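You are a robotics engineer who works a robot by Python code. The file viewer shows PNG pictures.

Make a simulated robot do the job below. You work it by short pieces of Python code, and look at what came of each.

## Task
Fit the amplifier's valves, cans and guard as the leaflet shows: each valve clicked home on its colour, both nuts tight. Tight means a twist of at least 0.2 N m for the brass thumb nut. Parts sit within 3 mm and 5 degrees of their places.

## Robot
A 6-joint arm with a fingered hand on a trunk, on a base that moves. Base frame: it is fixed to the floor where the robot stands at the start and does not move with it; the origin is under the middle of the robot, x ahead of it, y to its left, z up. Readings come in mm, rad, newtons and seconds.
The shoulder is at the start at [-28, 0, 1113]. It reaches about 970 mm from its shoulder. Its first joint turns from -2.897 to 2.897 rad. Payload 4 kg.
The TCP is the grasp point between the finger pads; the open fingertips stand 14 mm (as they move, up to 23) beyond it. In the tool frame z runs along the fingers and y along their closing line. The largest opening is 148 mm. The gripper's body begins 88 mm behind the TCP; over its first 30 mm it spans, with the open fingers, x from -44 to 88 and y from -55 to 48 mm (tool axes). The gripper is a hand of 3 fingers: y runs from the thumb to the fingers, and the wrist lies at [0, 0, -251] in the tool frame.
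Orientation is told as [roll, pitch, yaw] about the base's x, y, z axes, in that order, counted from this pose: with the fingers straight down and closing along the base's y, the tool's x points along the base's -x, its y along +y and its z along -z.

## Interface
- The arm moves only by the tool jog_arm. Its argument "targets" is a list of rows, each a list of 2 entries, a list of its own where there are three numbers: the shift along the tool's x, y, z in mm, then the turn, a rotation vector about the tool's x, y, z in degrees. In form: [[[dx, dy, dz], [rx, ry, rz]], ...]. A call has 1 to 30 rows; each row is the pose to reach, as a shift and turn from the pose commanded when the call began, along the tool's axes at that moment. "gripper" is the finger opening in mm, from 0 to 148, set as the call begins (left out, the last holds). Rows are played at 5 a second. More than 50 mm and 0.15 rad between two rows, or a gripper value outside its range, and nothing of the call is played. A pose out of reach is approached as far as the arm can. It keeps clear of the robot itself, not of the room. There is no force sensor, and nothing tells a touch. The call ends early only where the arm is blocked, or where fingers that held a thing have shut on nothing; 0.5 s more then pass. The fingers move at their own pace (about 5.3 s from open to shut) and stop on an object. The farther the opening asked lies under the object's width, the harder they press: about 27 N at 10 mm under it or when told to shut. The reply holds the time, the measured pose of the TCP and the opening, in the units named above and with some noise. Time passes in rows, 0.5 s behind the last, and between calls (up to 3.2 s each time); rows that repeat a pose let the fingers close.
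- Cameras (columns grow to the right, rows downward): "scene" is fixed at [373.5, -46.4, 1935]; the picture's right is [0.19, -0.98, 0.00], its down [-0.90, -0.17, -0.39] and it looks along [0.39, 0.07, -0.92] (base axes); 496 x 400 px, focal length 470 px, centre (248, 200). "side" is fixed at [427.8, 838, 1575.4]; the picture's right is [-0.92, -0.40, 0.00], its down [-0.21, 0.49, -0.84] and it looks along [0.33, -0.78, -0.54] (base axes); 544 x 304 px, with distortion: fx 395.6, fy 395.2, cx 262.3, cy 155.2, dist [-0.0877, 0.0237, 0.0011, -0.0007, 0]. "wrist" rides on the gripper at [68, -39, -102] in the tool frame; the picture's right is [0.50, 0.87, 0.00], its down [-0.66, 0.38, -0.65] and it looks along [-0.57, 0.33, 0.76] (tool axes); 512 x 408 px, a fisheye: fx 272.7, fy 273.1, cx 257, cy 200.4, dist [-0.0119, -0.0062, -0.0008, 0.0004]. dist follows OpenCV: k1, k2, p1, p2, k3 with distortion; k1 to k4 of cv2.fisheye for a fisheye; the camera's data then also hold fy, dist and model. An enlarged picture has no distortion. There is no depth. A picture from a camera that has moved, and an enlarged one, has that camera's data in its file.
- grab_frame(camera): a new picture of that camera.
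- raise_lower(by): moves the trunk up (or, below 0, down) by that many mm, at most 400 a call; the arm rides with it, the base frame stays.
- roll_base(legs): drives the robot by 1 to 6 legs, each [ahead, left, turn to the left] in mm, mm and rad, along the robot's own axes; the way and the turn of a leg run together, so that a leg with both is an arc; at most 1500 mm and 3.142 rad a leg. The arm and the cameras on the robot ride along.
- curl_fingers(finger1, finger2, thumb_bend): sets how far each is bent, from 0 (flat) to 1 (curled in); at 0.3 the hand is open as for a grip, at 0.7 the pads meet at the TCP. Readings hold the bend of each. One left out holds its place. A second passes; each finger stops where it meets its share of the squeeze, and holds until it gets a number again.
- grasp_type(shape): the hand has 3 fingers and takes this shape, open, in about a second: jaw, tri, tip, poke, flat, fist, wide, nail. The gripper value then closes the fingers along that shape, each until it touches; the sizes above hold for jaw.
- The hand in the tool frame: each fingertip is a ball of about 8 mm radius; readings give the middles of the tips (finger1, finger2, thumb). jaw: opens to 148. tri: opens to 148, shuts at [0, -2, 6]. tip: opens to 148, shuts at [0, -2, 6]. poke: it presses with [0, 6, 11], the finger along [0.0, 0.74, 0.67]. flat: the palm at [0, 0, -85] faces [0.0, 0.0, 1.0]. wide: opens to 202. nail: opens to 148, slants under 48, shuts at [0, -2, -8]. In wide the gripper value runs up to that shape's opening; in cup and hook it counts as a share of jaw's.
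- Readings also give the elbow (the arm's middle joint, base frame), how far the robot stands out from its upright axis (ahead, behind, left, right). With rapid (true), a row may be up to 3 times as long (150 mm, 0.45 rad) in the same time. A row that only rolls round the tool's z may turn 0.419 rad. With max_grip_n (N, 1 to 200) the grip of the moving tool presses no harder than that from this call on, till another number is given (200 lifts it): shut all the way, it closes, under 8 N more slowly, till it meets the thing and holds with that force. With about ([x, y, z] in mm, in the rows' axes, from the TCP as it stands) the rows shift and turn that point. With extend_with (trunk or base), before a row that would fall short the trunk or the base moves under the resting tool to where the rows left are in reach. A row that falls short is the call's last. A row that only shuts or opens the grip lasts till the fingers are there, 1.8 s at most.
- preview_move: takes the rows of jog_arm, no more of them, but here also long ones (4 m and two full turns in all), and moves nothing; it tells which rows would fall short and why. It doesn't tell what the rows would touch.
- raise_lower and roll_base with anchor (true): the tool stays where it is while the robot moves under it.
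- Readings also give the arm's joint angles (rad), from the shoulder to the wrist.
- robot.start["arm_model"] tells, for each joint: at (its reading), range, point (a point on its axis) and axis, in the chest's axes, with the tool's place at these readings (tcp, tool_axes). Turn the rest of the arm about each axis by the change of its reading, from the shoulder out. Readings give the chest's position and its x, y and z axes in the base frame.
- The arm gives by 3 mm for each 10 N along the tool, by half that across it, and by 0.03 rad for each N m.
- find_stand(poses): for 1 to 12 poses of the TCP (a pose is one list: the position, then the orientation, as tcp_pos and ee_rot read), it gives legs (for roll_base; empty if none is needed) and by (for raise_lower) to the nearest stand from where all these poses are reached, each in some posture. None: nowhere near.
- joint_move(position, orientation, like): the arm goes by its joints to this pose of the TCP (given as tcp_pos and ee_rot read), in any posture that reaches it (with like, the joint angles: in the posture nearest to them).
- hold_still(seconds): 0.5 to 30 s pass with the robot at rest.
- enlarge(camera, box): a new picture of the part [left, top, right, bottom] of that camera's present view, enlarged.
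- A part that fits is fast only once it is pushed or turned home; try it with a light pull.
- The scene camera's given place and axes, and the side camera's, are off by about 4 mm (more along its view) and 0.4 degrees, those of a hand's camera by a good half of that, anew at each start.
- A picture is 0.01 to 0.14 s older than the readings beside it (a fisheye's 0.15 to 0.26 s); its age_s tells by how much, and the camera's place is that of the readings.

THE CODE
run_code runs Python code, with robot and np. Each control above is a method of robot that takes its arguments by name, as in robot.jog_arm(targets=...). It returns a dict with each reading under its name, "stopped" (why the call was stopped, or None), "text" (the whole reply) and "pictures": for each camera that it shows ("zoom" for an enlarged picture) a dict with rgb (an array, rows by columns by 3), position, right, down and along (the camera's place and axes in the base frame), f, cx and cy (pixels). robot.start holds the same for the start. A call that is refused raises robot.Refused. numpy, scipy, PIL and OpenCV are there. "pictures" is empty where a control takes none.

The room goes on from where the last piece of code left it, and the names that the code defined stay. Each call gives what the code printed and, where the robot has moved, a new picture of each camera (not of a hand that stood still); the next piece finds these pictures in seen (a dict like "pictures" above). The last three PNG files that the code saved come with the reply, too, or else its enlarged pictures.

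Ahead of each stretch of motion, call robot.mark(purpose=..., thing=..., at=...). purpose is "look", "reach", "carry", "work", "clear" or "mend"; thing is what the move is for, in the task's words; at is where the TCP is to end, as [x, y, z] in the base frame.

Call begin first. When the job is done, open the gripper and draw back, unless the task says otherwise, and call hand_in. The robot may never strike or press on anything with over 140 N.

Request:
begin()

```text
The code runs in /workdir/runs/start0.
time: 0.0
tcp_pos: [335.9, -80.8, 1154.5]
ee_rot: [0.001, 0.001, -0.001]
width: 147.9
shape: jaw
bend: [0.3, 0.3, 0.3]
fingertips: [[71.2, 41.0, 6.2], [-70.9, 41.4, 5.7], [-0.4, -82.4, 5.3]]
joint angles: [0.25, -0.148, 0.0, 1.932, 0.038, 1.218, -1.831]
elbow: [8.5, 4.6, 1486.1]
trunk travel left (down, up): [-263.0, 53.0]
robot x, y, heading: [0.4, 0.7, -0.001]
stands out: [419.0, 286.0, 358.0, 260.0]
chest position: [-58.4, 0.0, 1116.6]
chest axes: [[0.9897, 0.0, -0.1435], [0.0, 1.0, 0.0], [0.1435, 0.0, 0.9897]]
at 0 s; pictures: scene, wrist, side
```

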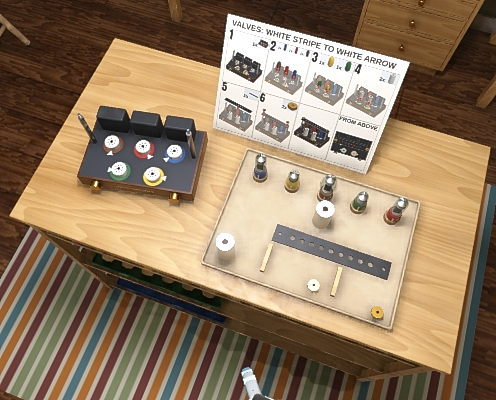

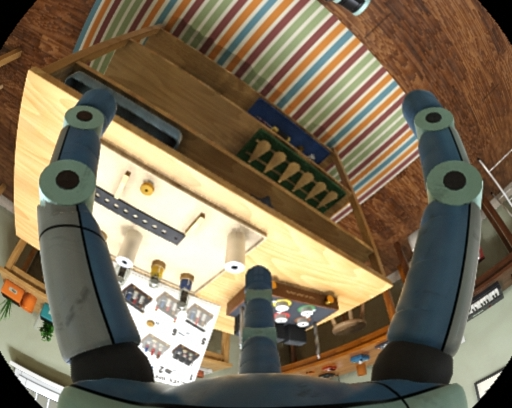

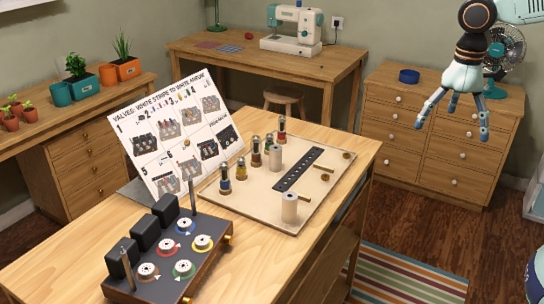

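```python
from PIL import Image
import cv2, json
print(robot.start.keys())
print(robot.start['arm_model'])
def zoom(cam, box, name=None):
    r=robot.enlarge(camera=cam, box=box)
    p=r['pictures']['zoom']
    if name: Image.fromarray(p['rgb']).save(name)
    return p
p=zoom('scene',[205,5,415,180],'a.png')
print({k:v for k,v in p.items() if k!='rgb'}, p['rgb'].shape)
p=zoom('scene',[215,20,315,100],'b.png')
p=zoom('scene',[300,45,400,125],'c.png')
```

```text
dict_keys(['stopped', 'text', 'time', 'tcp_pos', 'ee_rot', 'width', 'shape', 'bend', 'fingertips', 'joint angles', 'elbow', 'trunk travel left (down, up)', 'robot x, y, heading', 'stands out', 'chest position', 'chest axes', 'pictures', 'arm_model'])
{'at': [0.24888, -0.148, 0.0, 1.93156, 0.0377, 1.21841, -1.83015], 'range': [[-2.86234, 2.86234], [-1.46608, 2.05949], [0.0, 0.0], [0.03491, 2.56563], [-2.86234, 2.86234], [-2.00713, 2.00713], [-3.00197, 3.00197]], 'point': [[30.0, 0.0, -167.5], [30.0, 0.0, 0.0], [14.0, 4.1, 111.1], [12.9, 4.3, 375.9], [125.5, -24.3, 389.7], [348.1, -80.8, 340.1], [358.2, -80.8, 270.8]], 'axis': [[0.0, 0.0, -1.0], [0.2463, 0.9692, 0.0], [0.0, 0.0, 0.0], [0.2463, 0.9692, 0.0], [0.9473, -0.2407, -0.2112], [0.2538, 0.9666, 0.0368], [0.1437, -0.0001, -0.9896]], 'slides': [False, False, False, False, False, False, False], 'tcp': [384.2, -80.9, 92.0], 'tool_axes': [[-0.9896, -0.0001, -0.1437], [-0.0001, 1.0, -0.0001], [0.1437, -0.0001, -0.9896]]}
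{'position': array([ 373.5,  -46.4, 1935. ]), 'right': array([ 0.1876, -0.9823,  0.    ]), 'down': array([-0.9028, -0.1724, -0.3939]), 'along': array([ 0.3869,  0.0739, -0.9191]), 'f': 1073.9, 'cx': 106.3, 'cy': 445.7, 'age_s': 0.12} (400, 496, 3)
at 0 s; pictures: a.png, b.png, c.png
```

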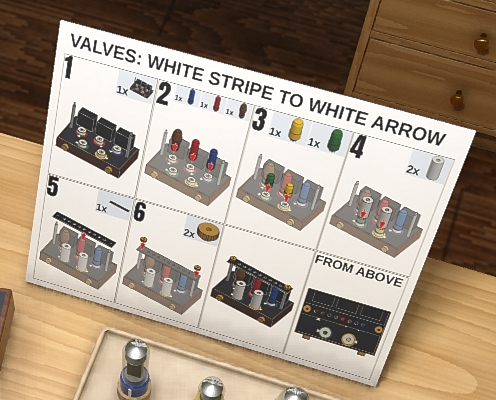

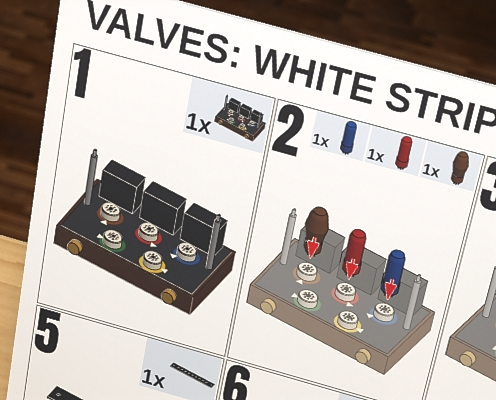

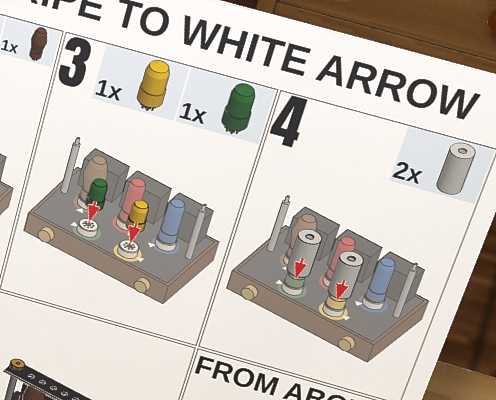

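```python
p=zoom('scene',[210,80,300,152],'a.png')
p=zoom('scene',[290,102,380,175],'b.png')
p=zoom('scene',[70,95,215,210],'c.png')
```

```text
at 0 s; pictures: a.png, b.png, c.png
```

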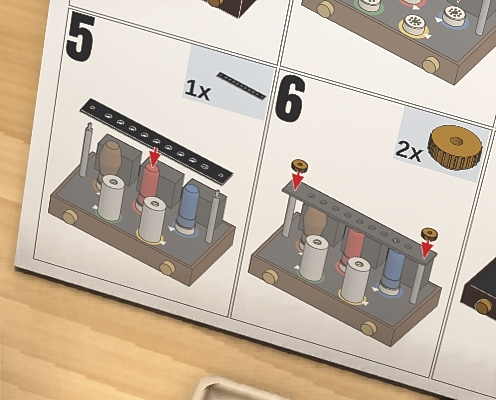

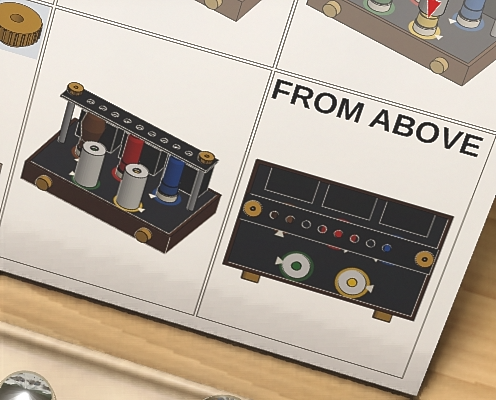

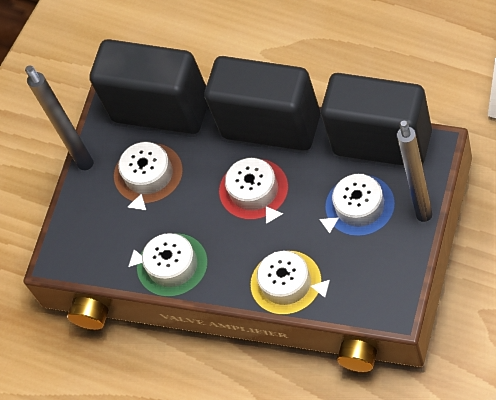

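```python
p=zoom('scene',[195,140,430,335],'a.png')
p=zoom('scene',[245,145,345,230],'b.png')
p=zoom('scene',[310,165,415,245],'c.png')
```

```text
at 0 s; pictures: a.png, b.png, c.png
```

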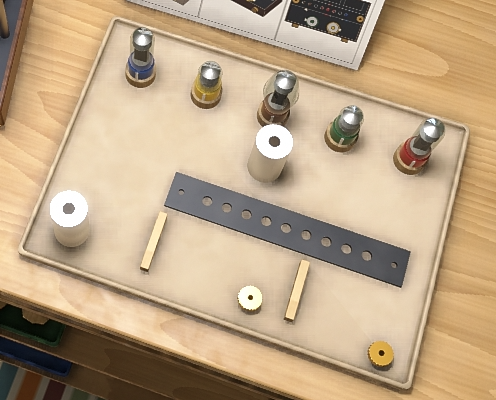

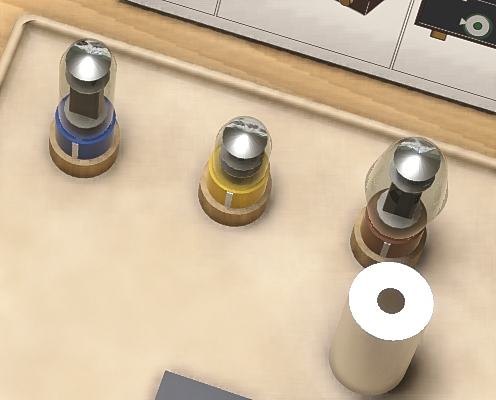

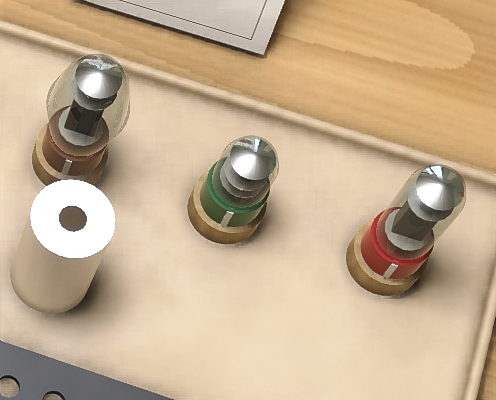

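```python
p=zoom('side',[200,105,360,235],'a.png')
p=zoom('side',[205,110,300,200],'b.png')
p=zoom('side',[90,170,250,304],'c.png')
```

```text
at 0 s; pictures: a.png, b.png, c.png
```

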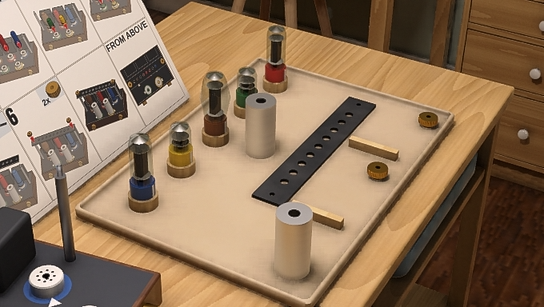

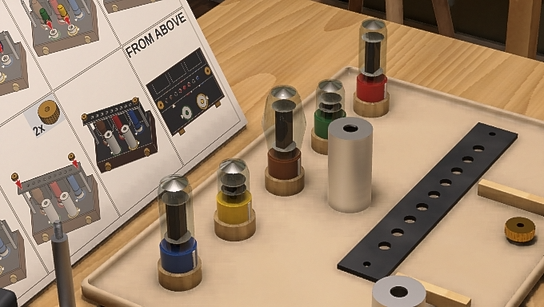

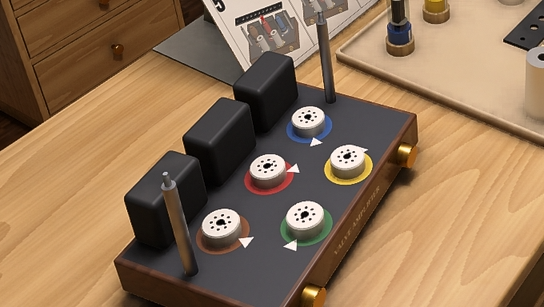

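```python
Z={}
def z(key,cam,box,scale=2):
    p=zoom(cam,box); Z[key]=p
    im=Image.fromarray(p['rgb'])
    if scale!=1: im=im.resize((im.width*scale,im.height*scale),Image.BICUBIC)
    im.save(key+'.png'); print(key,{k:v for k,v in p.items() if k in('f','cx','cy','fy')},p['rgb'].shape)
    return p
z('sA','scene',[72,105,155,172]); z('sB','scene',[125,122,208,189]); z('sC','scene',[98,130,181,197])
```

```text
sA {'f': 2804.9, 'cx': 1051.0, 'cy': 567.2} (400, 496, 3)
sB {'f': 2804.9, 'cx': 734.6, 'cy': 465.7} (400, 496, 3)
sC {'f': 2804.9, 'cx': 895.8, 'cy': 417.9} (400, 496, 3)
at 0 s; pictures: sA.png, sB.png, sC.png
```

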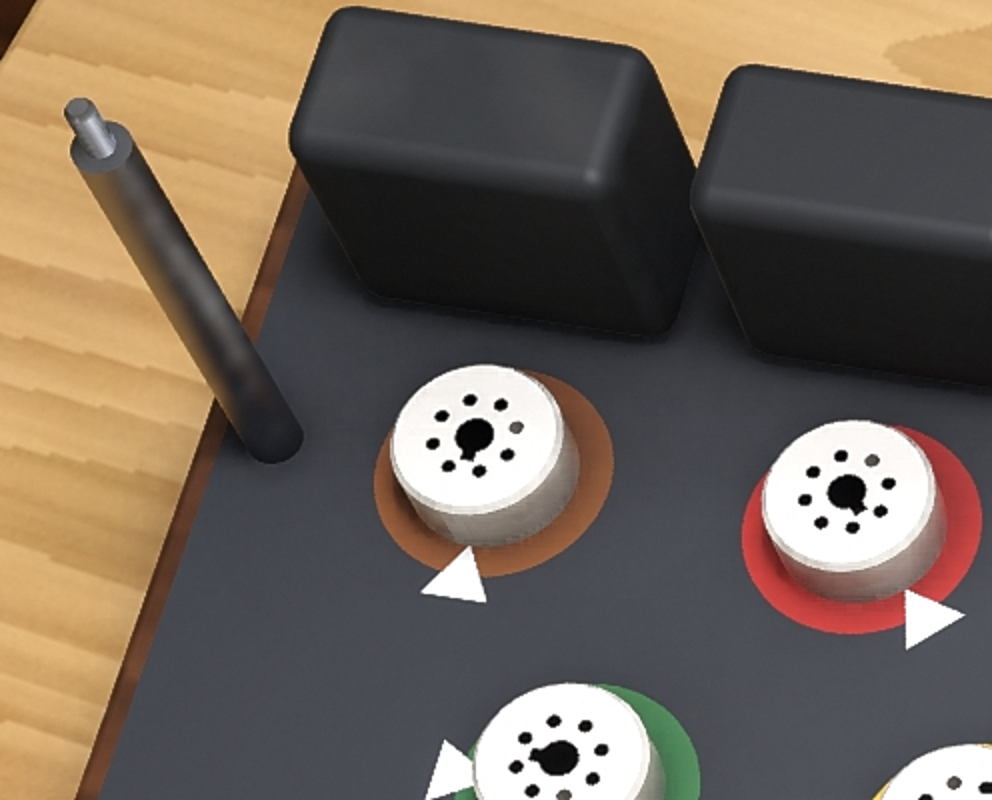

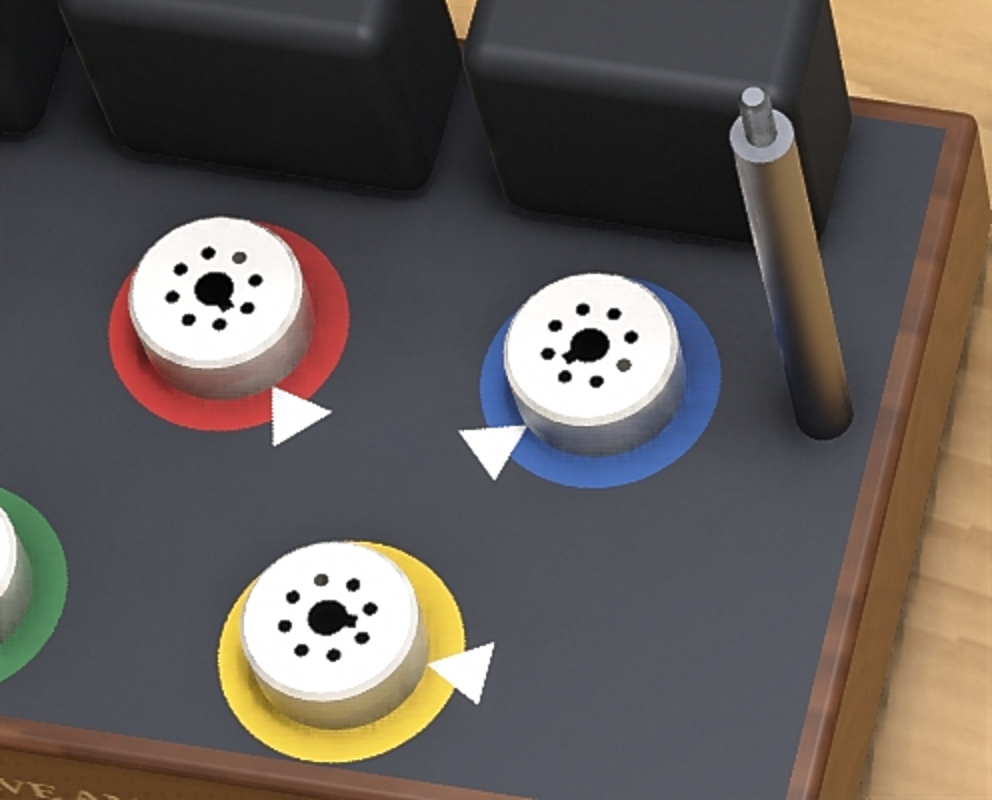

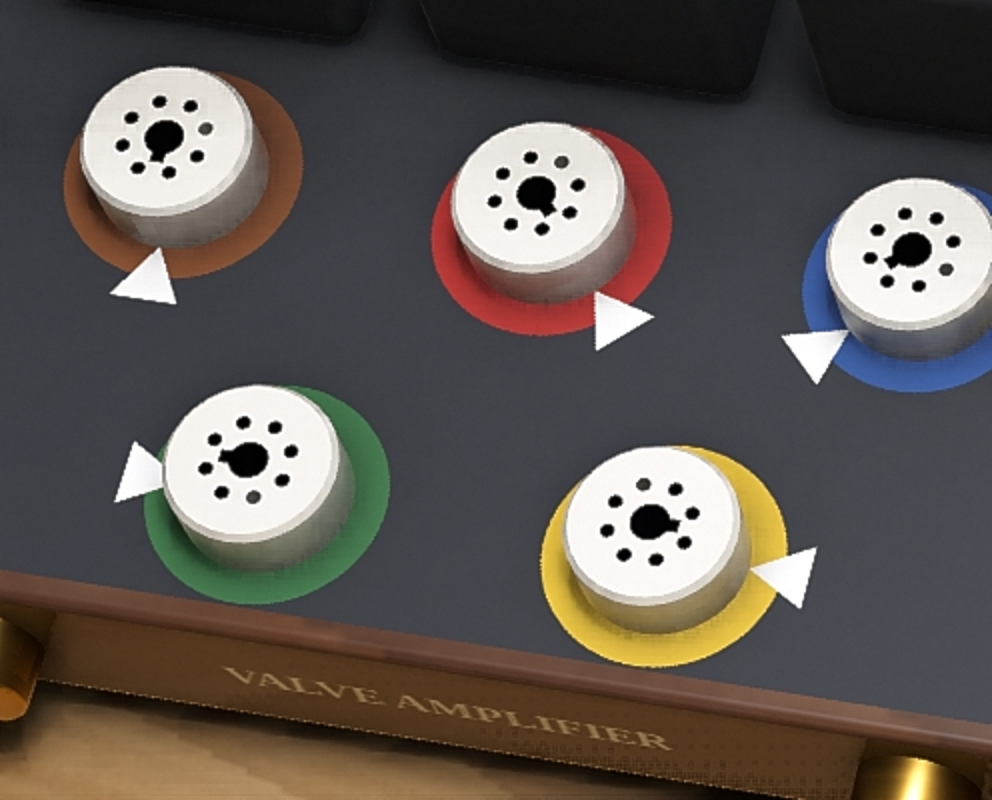

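```python
z('dA','side',[110,238,201,289]); z('dB','side',[145,210,236,261]); z('dC','side',[150,170,241,221])
```

```text
dA {'f': 2277.5, 'cx': 896.8, 'cy': -479.5} (307, 544, 3)
dB {'f': 2327.7, 'cx': 698.9, 'cy': -323.5} (307, 544, 3)
dC {'f': 2340.6, 'cx': 670.1, 'cy': -86.6} (307, 544, 3)
at 0 s; pictures: dA.png, dB.png, dC.png
```

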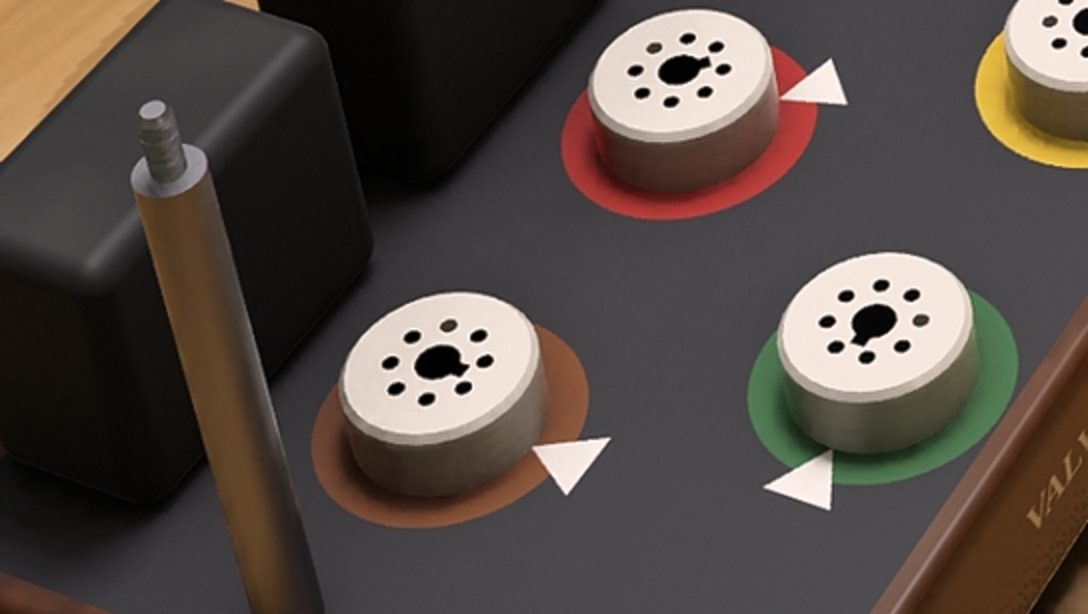

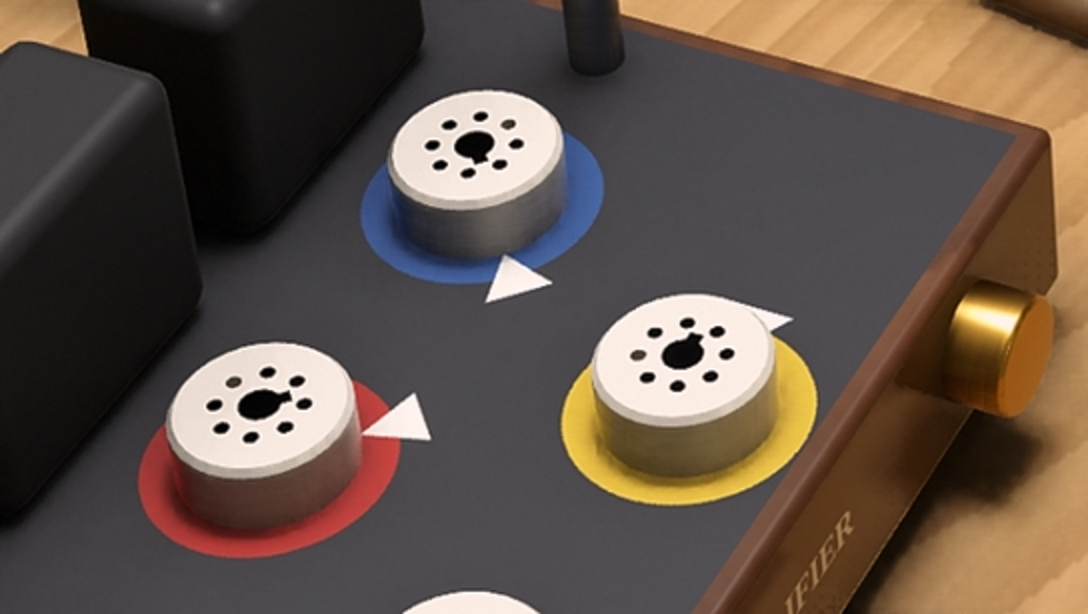

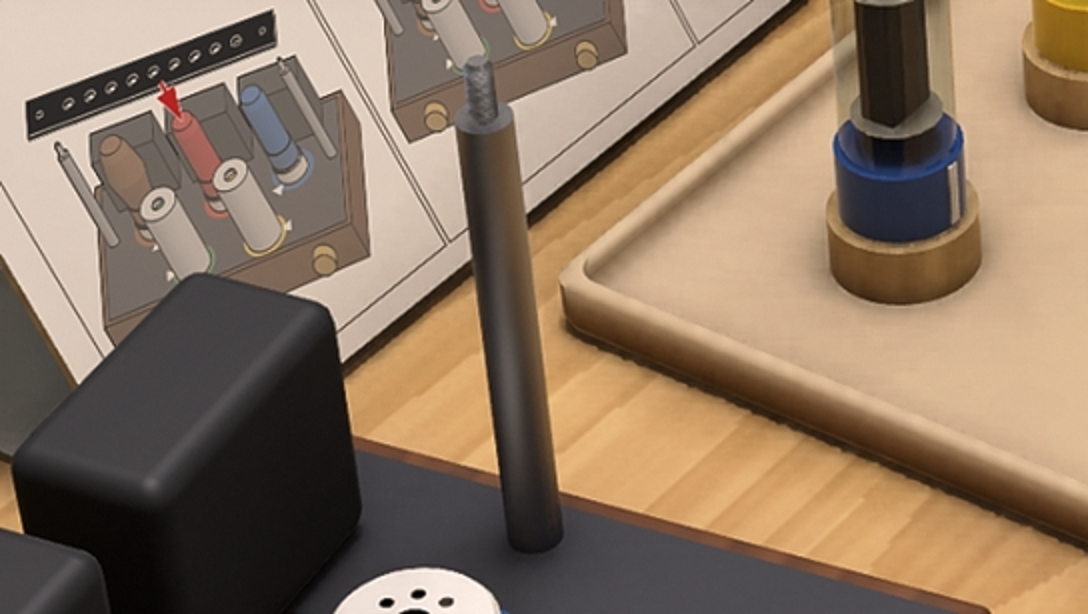

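```python
z('sD','scene',[238,140,321,207]); z('sE','scene',[298,167,381,234]); z('sF','scene',[345,180,428,247])
```

```text
sD {'f': 2804.9, 'cx': 59.9, 'cy': 358.2} (400, 496, 3)
sE {'f': 2804.9, 'cx': -298.3, 'cy': 197.0} (400, 496, 3)
sF {'f': 2804.9, 'cx': -578.9, 'cy': 119.4} (400, 496, 3)
at 0 s; pictures: sD.png, sE.png, sF.png
```

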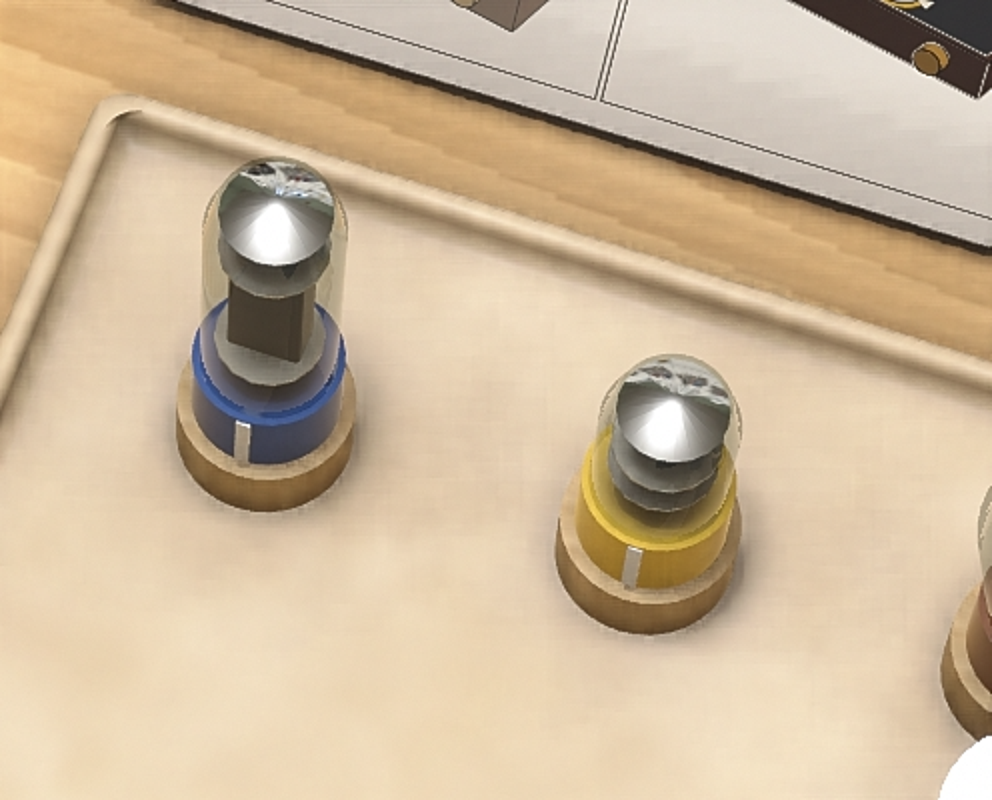

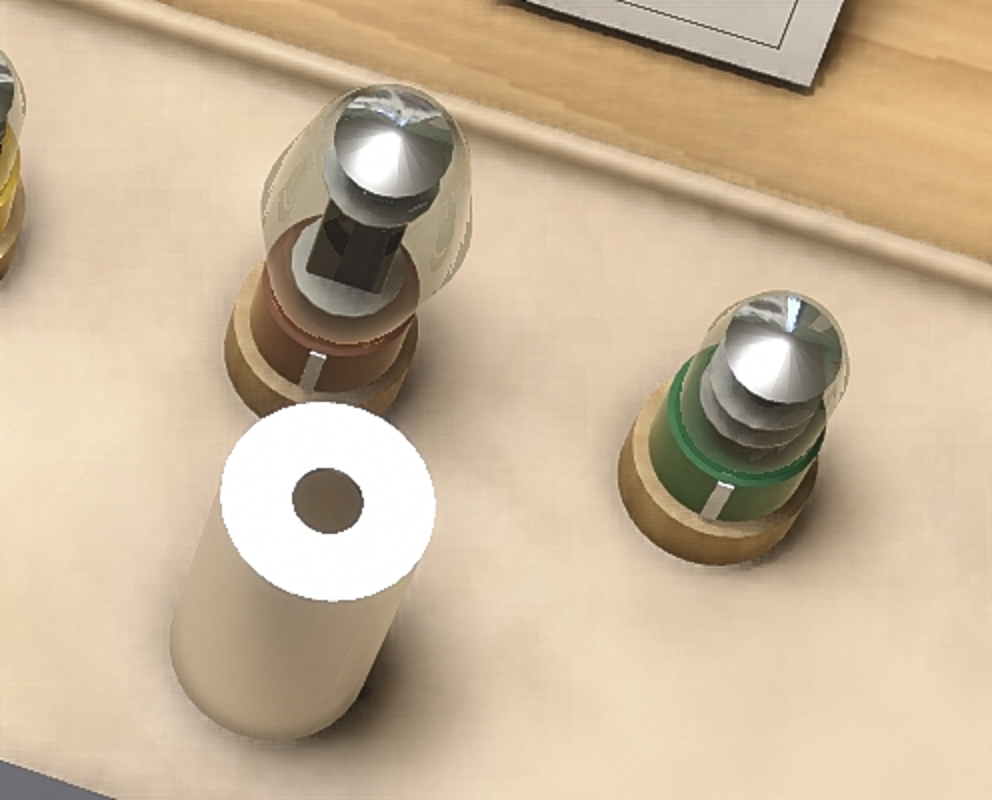

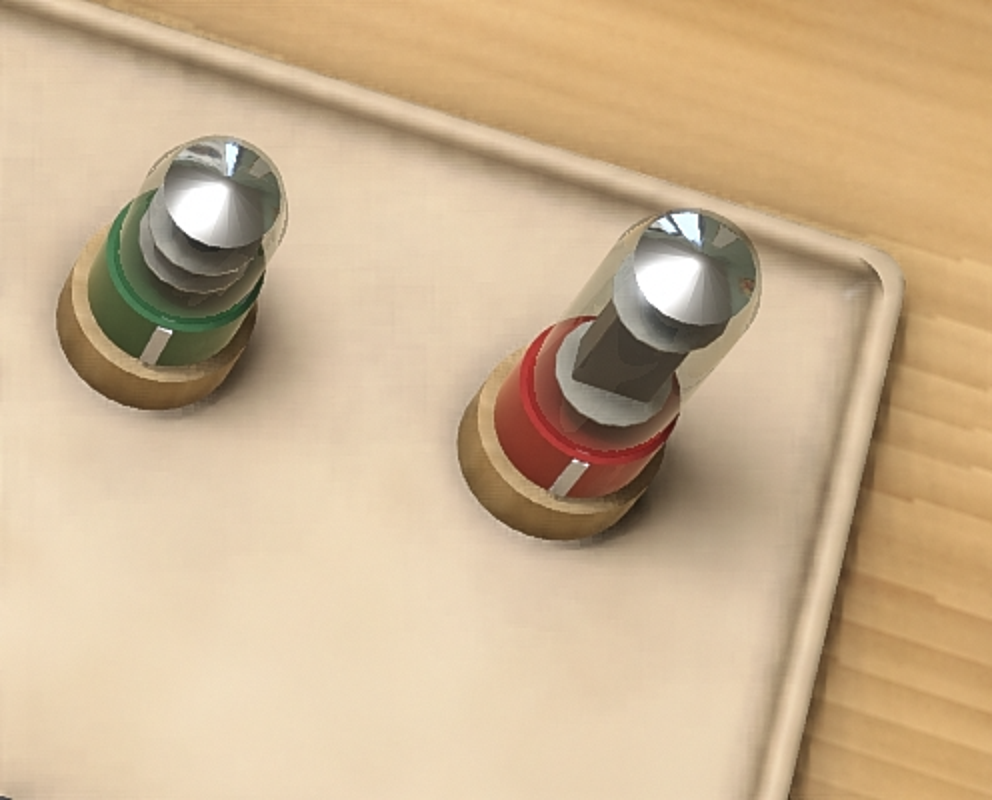

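```python
z('dD','side',[190,150,281,201]); z('dE','side',[220,125,311,176]); z('dF','side',[240,105,331,156])
```

```text
dD {'f': 2356.6, 'cx': 432.1, 'cy': 32.0} (307, 544, 3)
dE {'f': 2358.8, 'cx': 252.6, 'cy': 181.5} (307, 544, 3)
dF {'f': 2356.6, 'cx': 132.7, 'cy': 301.7} (307, 544, 3)
at 0 s; pictures: dD.png, dE.png, dF.png
```

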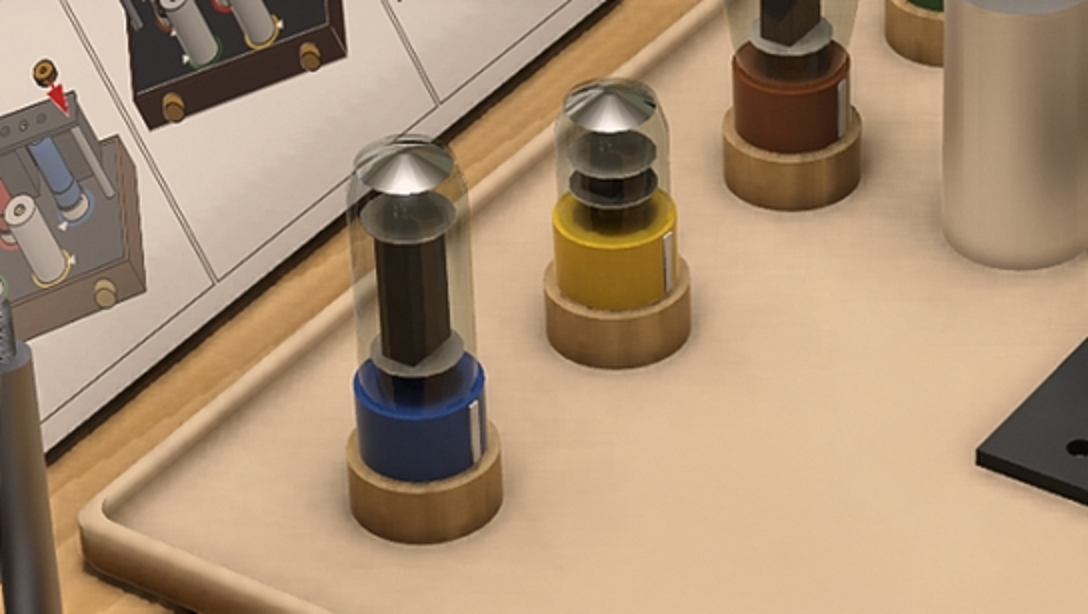

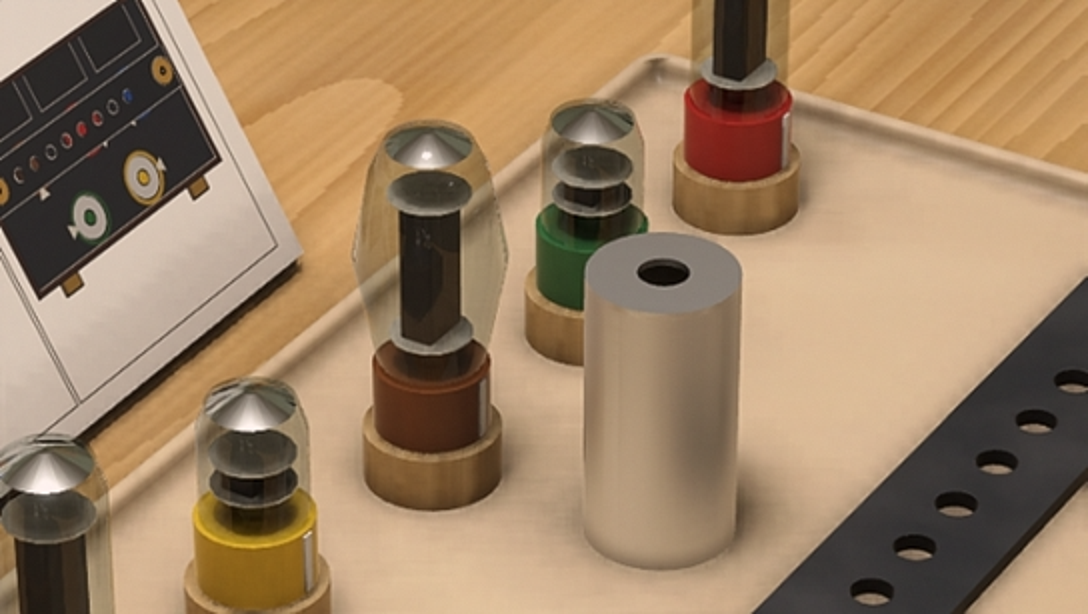

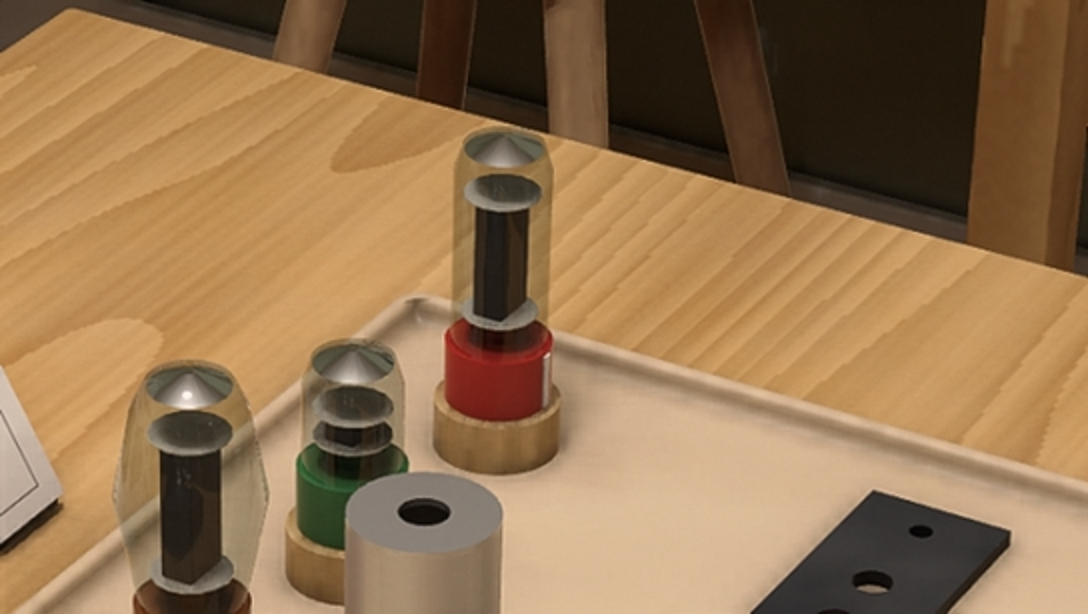

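```python
z('sG','scene',[200,215,290,287]); z('sH','scene',[272,232,355,299]); z('sI','scene',[328,255,418,332])
```

```text
sG {'f': 2589.2, 'cx': 264.5, 'cy': -81.1} (400, 496, 3)
sH {'f': 2804.9, 'cx': -143.0, 'cy': -191.0} (400, 496, 3)
sI {'f': 2440.6, 'cx': -401.4, 'cy': -285.7} (400, 496, 3)
at 0 s; pictures: sG.png, sH.png, sI.png
```

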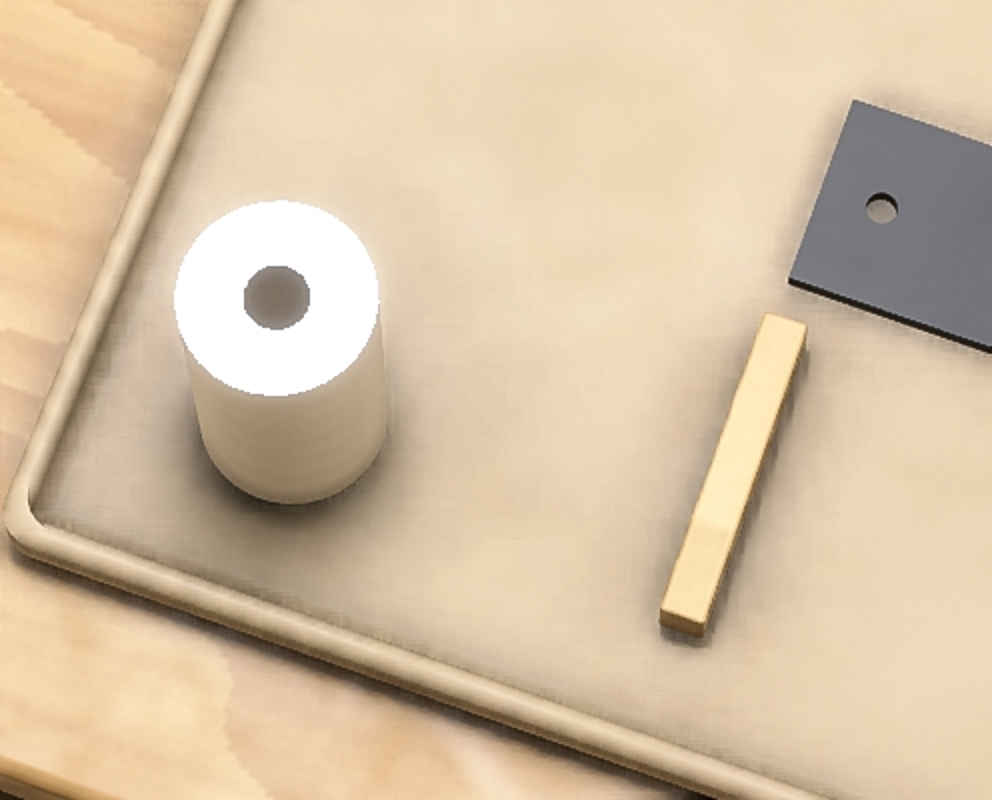

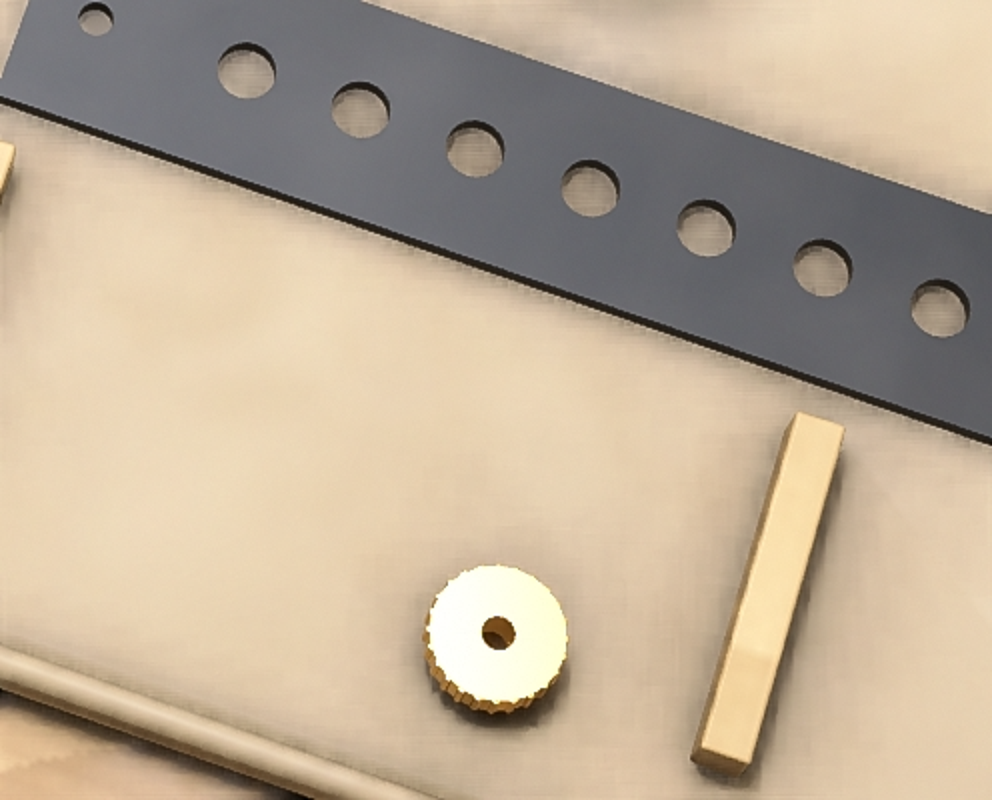

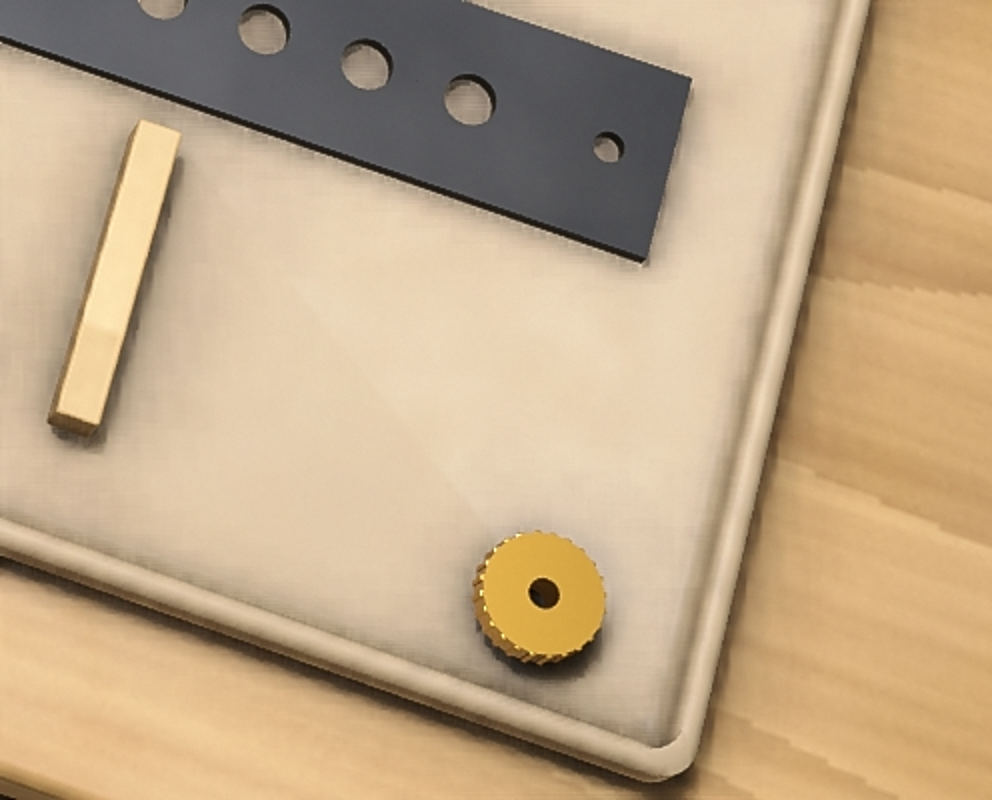

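```python
z('dG','side',[245,178,340,238]); z('dH','side',[268,140,359,191]); z('dI','side',[262,160,353,211])
```

```text
dG {'f': 2004.9, 'cx': 117.7, 'cy': -115.8} (307, 544, 3)
dH {'f': 2347.4, 'cx': -33.7, 'cy': 92.1} (307, 544, 3)
dI {'f': 2349.7, 'cx': 1.5, 'cy': -27.5} (307, 544, 3)
at 0 s; pictures: dG.png, dH.png, dI.png
```

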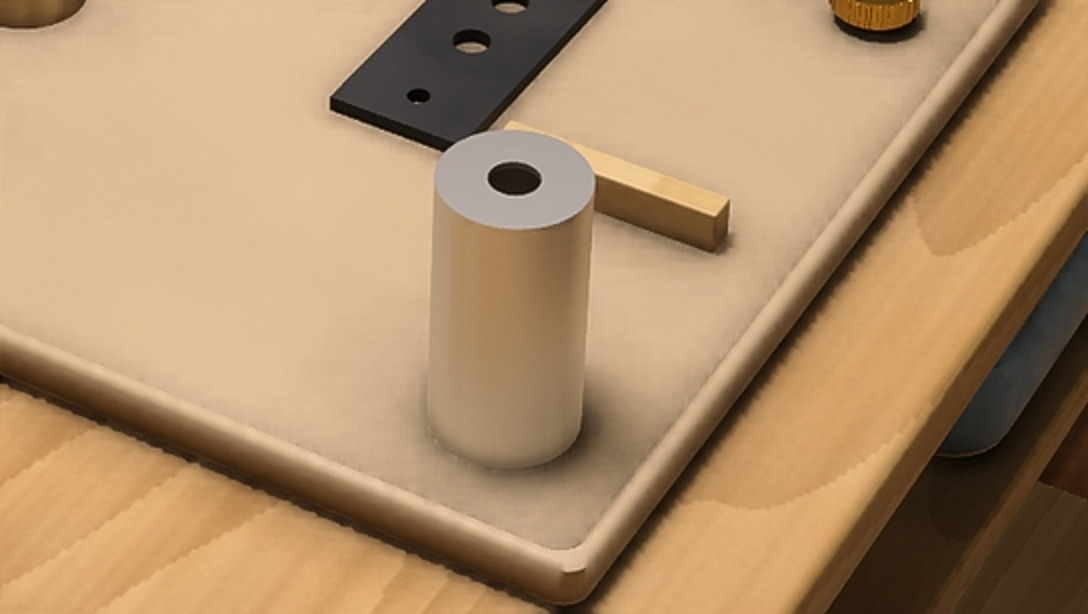

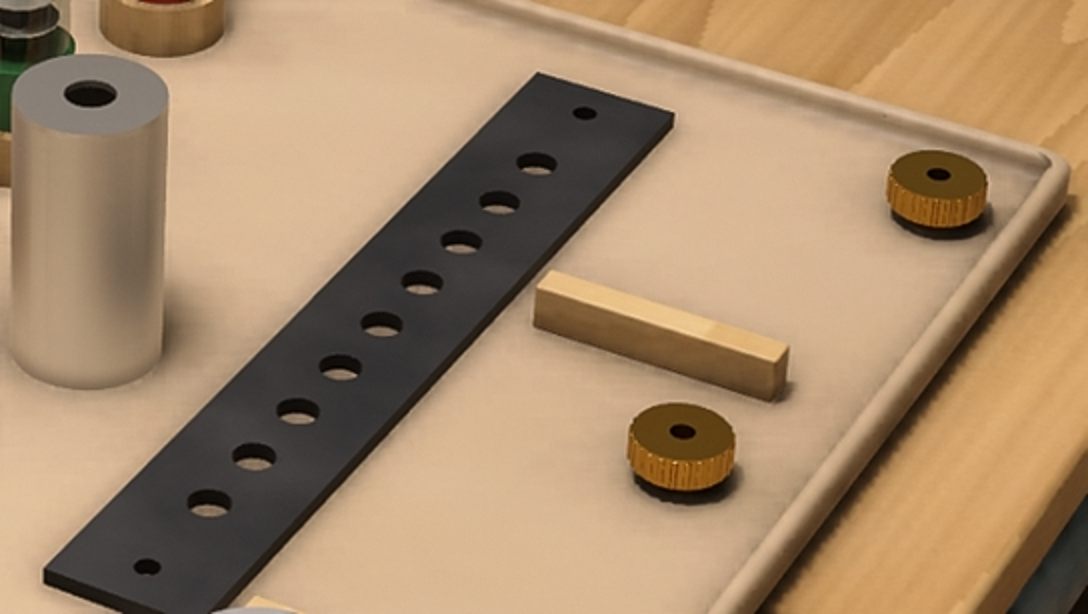

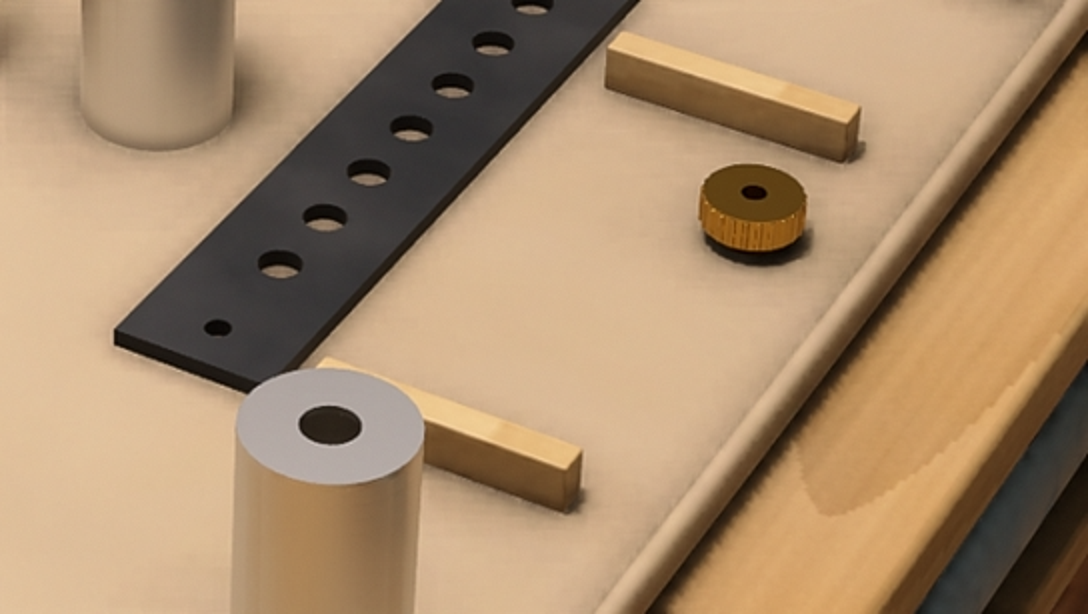

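```python
from scipy.spatial.transform import Rotation as Rot
from scipy.optimize import least_squares
np.set_printoptions(precision=2,suppress=True,linewidth=160)
def camR(p):
    M=np.array([p['right'],p['down'],p['along']],float).T
    U,_,Vt=np.linalg.svd(M); return U@Vt
def ray(p,u,v,s=2):
    d=np.array([(u/s-p['cx'])/p['f'],(v/s-p['cy'])/p.get('fy',p['f']),1.]); d=camR(p)@d
    return np.array(p['position'],float),d/np.linalg.norm(d)
def tri(rays):
    A=np.zeros((3,3));b=np.zeros(3)
    for o,d in rays:
        M=np.eye(3)-np.outer(d,d);A+=M;b+=M@o
    X=np.linalg.solve(A,b)
    return X,[np.linalg.norm(np.cross(X-o,d)) for o,d in rays]
obs={
'sock_brown':[('sA',474.5,435.5),('dA',438,362)],
'sock_red':[('sB',214,288.5),('dB',259.5,404.5)],
'sock_blue':[('sB',589.5,345),('dB',474.5,144.5)],
'sock_yellow':[('sB',327.5,617.5),('dB',682.5,354.5)],
'sock_green':[('sC',248.5,459.5),('dA',874,321)],
'studL':[('sA',79,110),('dA',152.5,109)],
'studR':[('sB',753,98),('dC',476,63)],
'shL':[('sA',101.5,147),('dA',169,171)],
'shR':[('sB',762,135),('dC',484,117)],
'arr_brown':[('sA',470,546),('dA',531,447)],
'arr_red':[('sB',272,388),('dB',362,434)],
'arr_blue':[('sB',526,425),('dB',505,255)],
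'arr_brown1':[('sA',421,592),('dA',567,496)],
'arr_brown2':[('sA',487,603),('dA',611,437)],
'arr_blue1':[('sB',459,431),('dB',485,303)],
'arr_blue2':[('sB',494,481),('dB',553,283)],
'v_blue':[('sD',277,196),('dD',404,146)],
'v_yellow':[('sD',674,394),('dD',610,88)],
'v_brown':[('sE',397,127),('dE',427,130)],
'v_green':[('sE',789,333),('dE',592,108)],
'v_red':[('sF',700,250),('dF',504,135)],
'can1':[('sG',277,297.5),('dG',514.5,178.5)],
'can2':[('sE',328,500.5),('dE',663.5,272)],
'nut1':[('sH',498.5,632.5),('dH',682.5,431.5)],
'nut2':[('sI',543.5,592.5),('dH',938.5,174.5)],
'gh1':[('sH',96,19),('dH',147,567)],
'gh2':[('sI',609,147),('dH',584.5,113.5)],
'gc1':[('sG',853,100),('dH',43,569)],
'gc3':[('sI',692,78),('dH',538,72)],
'gc4':[('sI',648,258),('dH',675,113)],
'gmid':[('sH',706.5,228),('dH',382,324)],
}
P0={}
for k,o in obs.items():
    X,e=tri([ray(Z[a],u,v) for a,u,v in o]); P0[k]=X; print(k,X,np.array(e))
```

```text
sock_brown [894.15 399.95 912.07] [2.26 2.26]
sock_red [895.9  319.65 912.54] [1.96 1.96]
sock_blue [897.69 239.46 912.98] [1.64 1.64]
sock_yellow [826.04 275.86 913.53] [1.91 1.91]
sock_green [824.22 360.06 913.07] [2.27 2.27]
studL [ 893.05  447.76 1022.69] [1.58 1.58]
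studR [ 898.72  191.44 1023.85] [0.93 0.93]
shL [ 893.21  448.05 1008.78] [2.03 2.03]
shR [ 898.65  191.3  1010.32] [1.13 1.13]
arr_brown [876.13 399.62 896.68] [2.26 2.26]
arr_red [882.92 306.6  897.48] [1.9 1.9]
arr_blue [884.3  252.   897.72] [1.87 1.87]
arr_brown1 [863.35 406.36 896.67] [2.52 2.52]
arr_brown2 [863.58 391.93 896.97] [2.26 2.26]
arr_blue1 [880.5  265.49 897.46] [1.81 1.81]
arr_blue2 [870.43 255.25 897.78] [1.69 1.69]
v_blue [898.7   22.4  959.19] [0.88 0.88]
v_yellow [885.76 -61.32 929.36] [0.67 0.67]
v_brown [ 873.57 -145.61  962.65] [0.05 0.05]
v_green [ 860.98 -229.94  928.53] [0.04 0.04]
v_red [ 848.12 -313.47  959.04] [0.13 0.13]
can1 [683.82  64.83 936.52] [1.12 1.12]
can2 [ 805.75 -144.82  935.64] [0.09 0.09]
nut1 [ 641.53 -148.05  871.35] [0.32 0.32]
nut2 [ 608.37 -296.32  871.81] [0.43 0.43]
gh1 [752.89 -52.47 860.85] [0.61 0.61]
gh2 [ 712.94 -305.25  861.34] [0.65 0.65]
gc1 [776.89 -42.2  860.14] [0.54 0.54]
gc3 [ 732.41 -322.51  861.3 ] [0.54 0.54]
gc4 [ 688.94 -315.67  861.54] [0.51 0.51]
gmid [ 732.82 -178.83  861.17] [0.05 0.05]
at 0 s; pictures: none, as the robot has not moved
```

```python
r=robot.grab_frame(camera='scene'); print(r.keys()); print(r['text'])
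sc=r['pictures']['scene']
def onz(p,u,v,zz,s=2):
    o,d=ray(p,u,v,s); return o+d*(zz-o[2])/d[2]
for uv in [(10,215),(450,373),(115,38),(490,148)]: print(onz(sc,*uv,852,s=1))
z('hand','side',[400,0,520,150])
z('hand2','scene',[220,350,303,400])
z('rob','side',[440,200,544,304])
poses=[[898,22,930,0,0,-1.57],[848,-313,930,0,0,-1.57],[894,400,970,0,0,-1.57],[893,448,1060,0,0,-1.57],[608,-296,875,0,0,-1.57],[684,65,930,0,0,-1.57],[848,-313,1080,0,0,-1.57],[894,400,1100,0,0,-1.57]]
print(robot.find_stand(poses=poses))
```

```text
dict_keys(['stopped', 'text', 'taken', 'pictures'])
taken
[679.28 611.5  852.  ]
[ 511.  -465.6  852. ]
[1265.46  522.43  852.  ]
[1095.22 -557.24  852.  ]
hand {'f': 768.1, 'cx': -40.3, 'cy': 317.4} (307, 544, 3)
hand2 {'f': 2807.6, 'cx': 167.3, 'cy': -795.2} (400, 496, 3)
rob {'f': 1094.3, 'cx': -288.3, 'cy': -126.2} (307, 544, 3)
{'stopped': None, 'text': 'legs: None\nby: None', 'legs': None, 'by': None, 'pictures': {}}
at 0 s; pictures: scene, wrist, side, hand.png, hand2.png, rob.png
```

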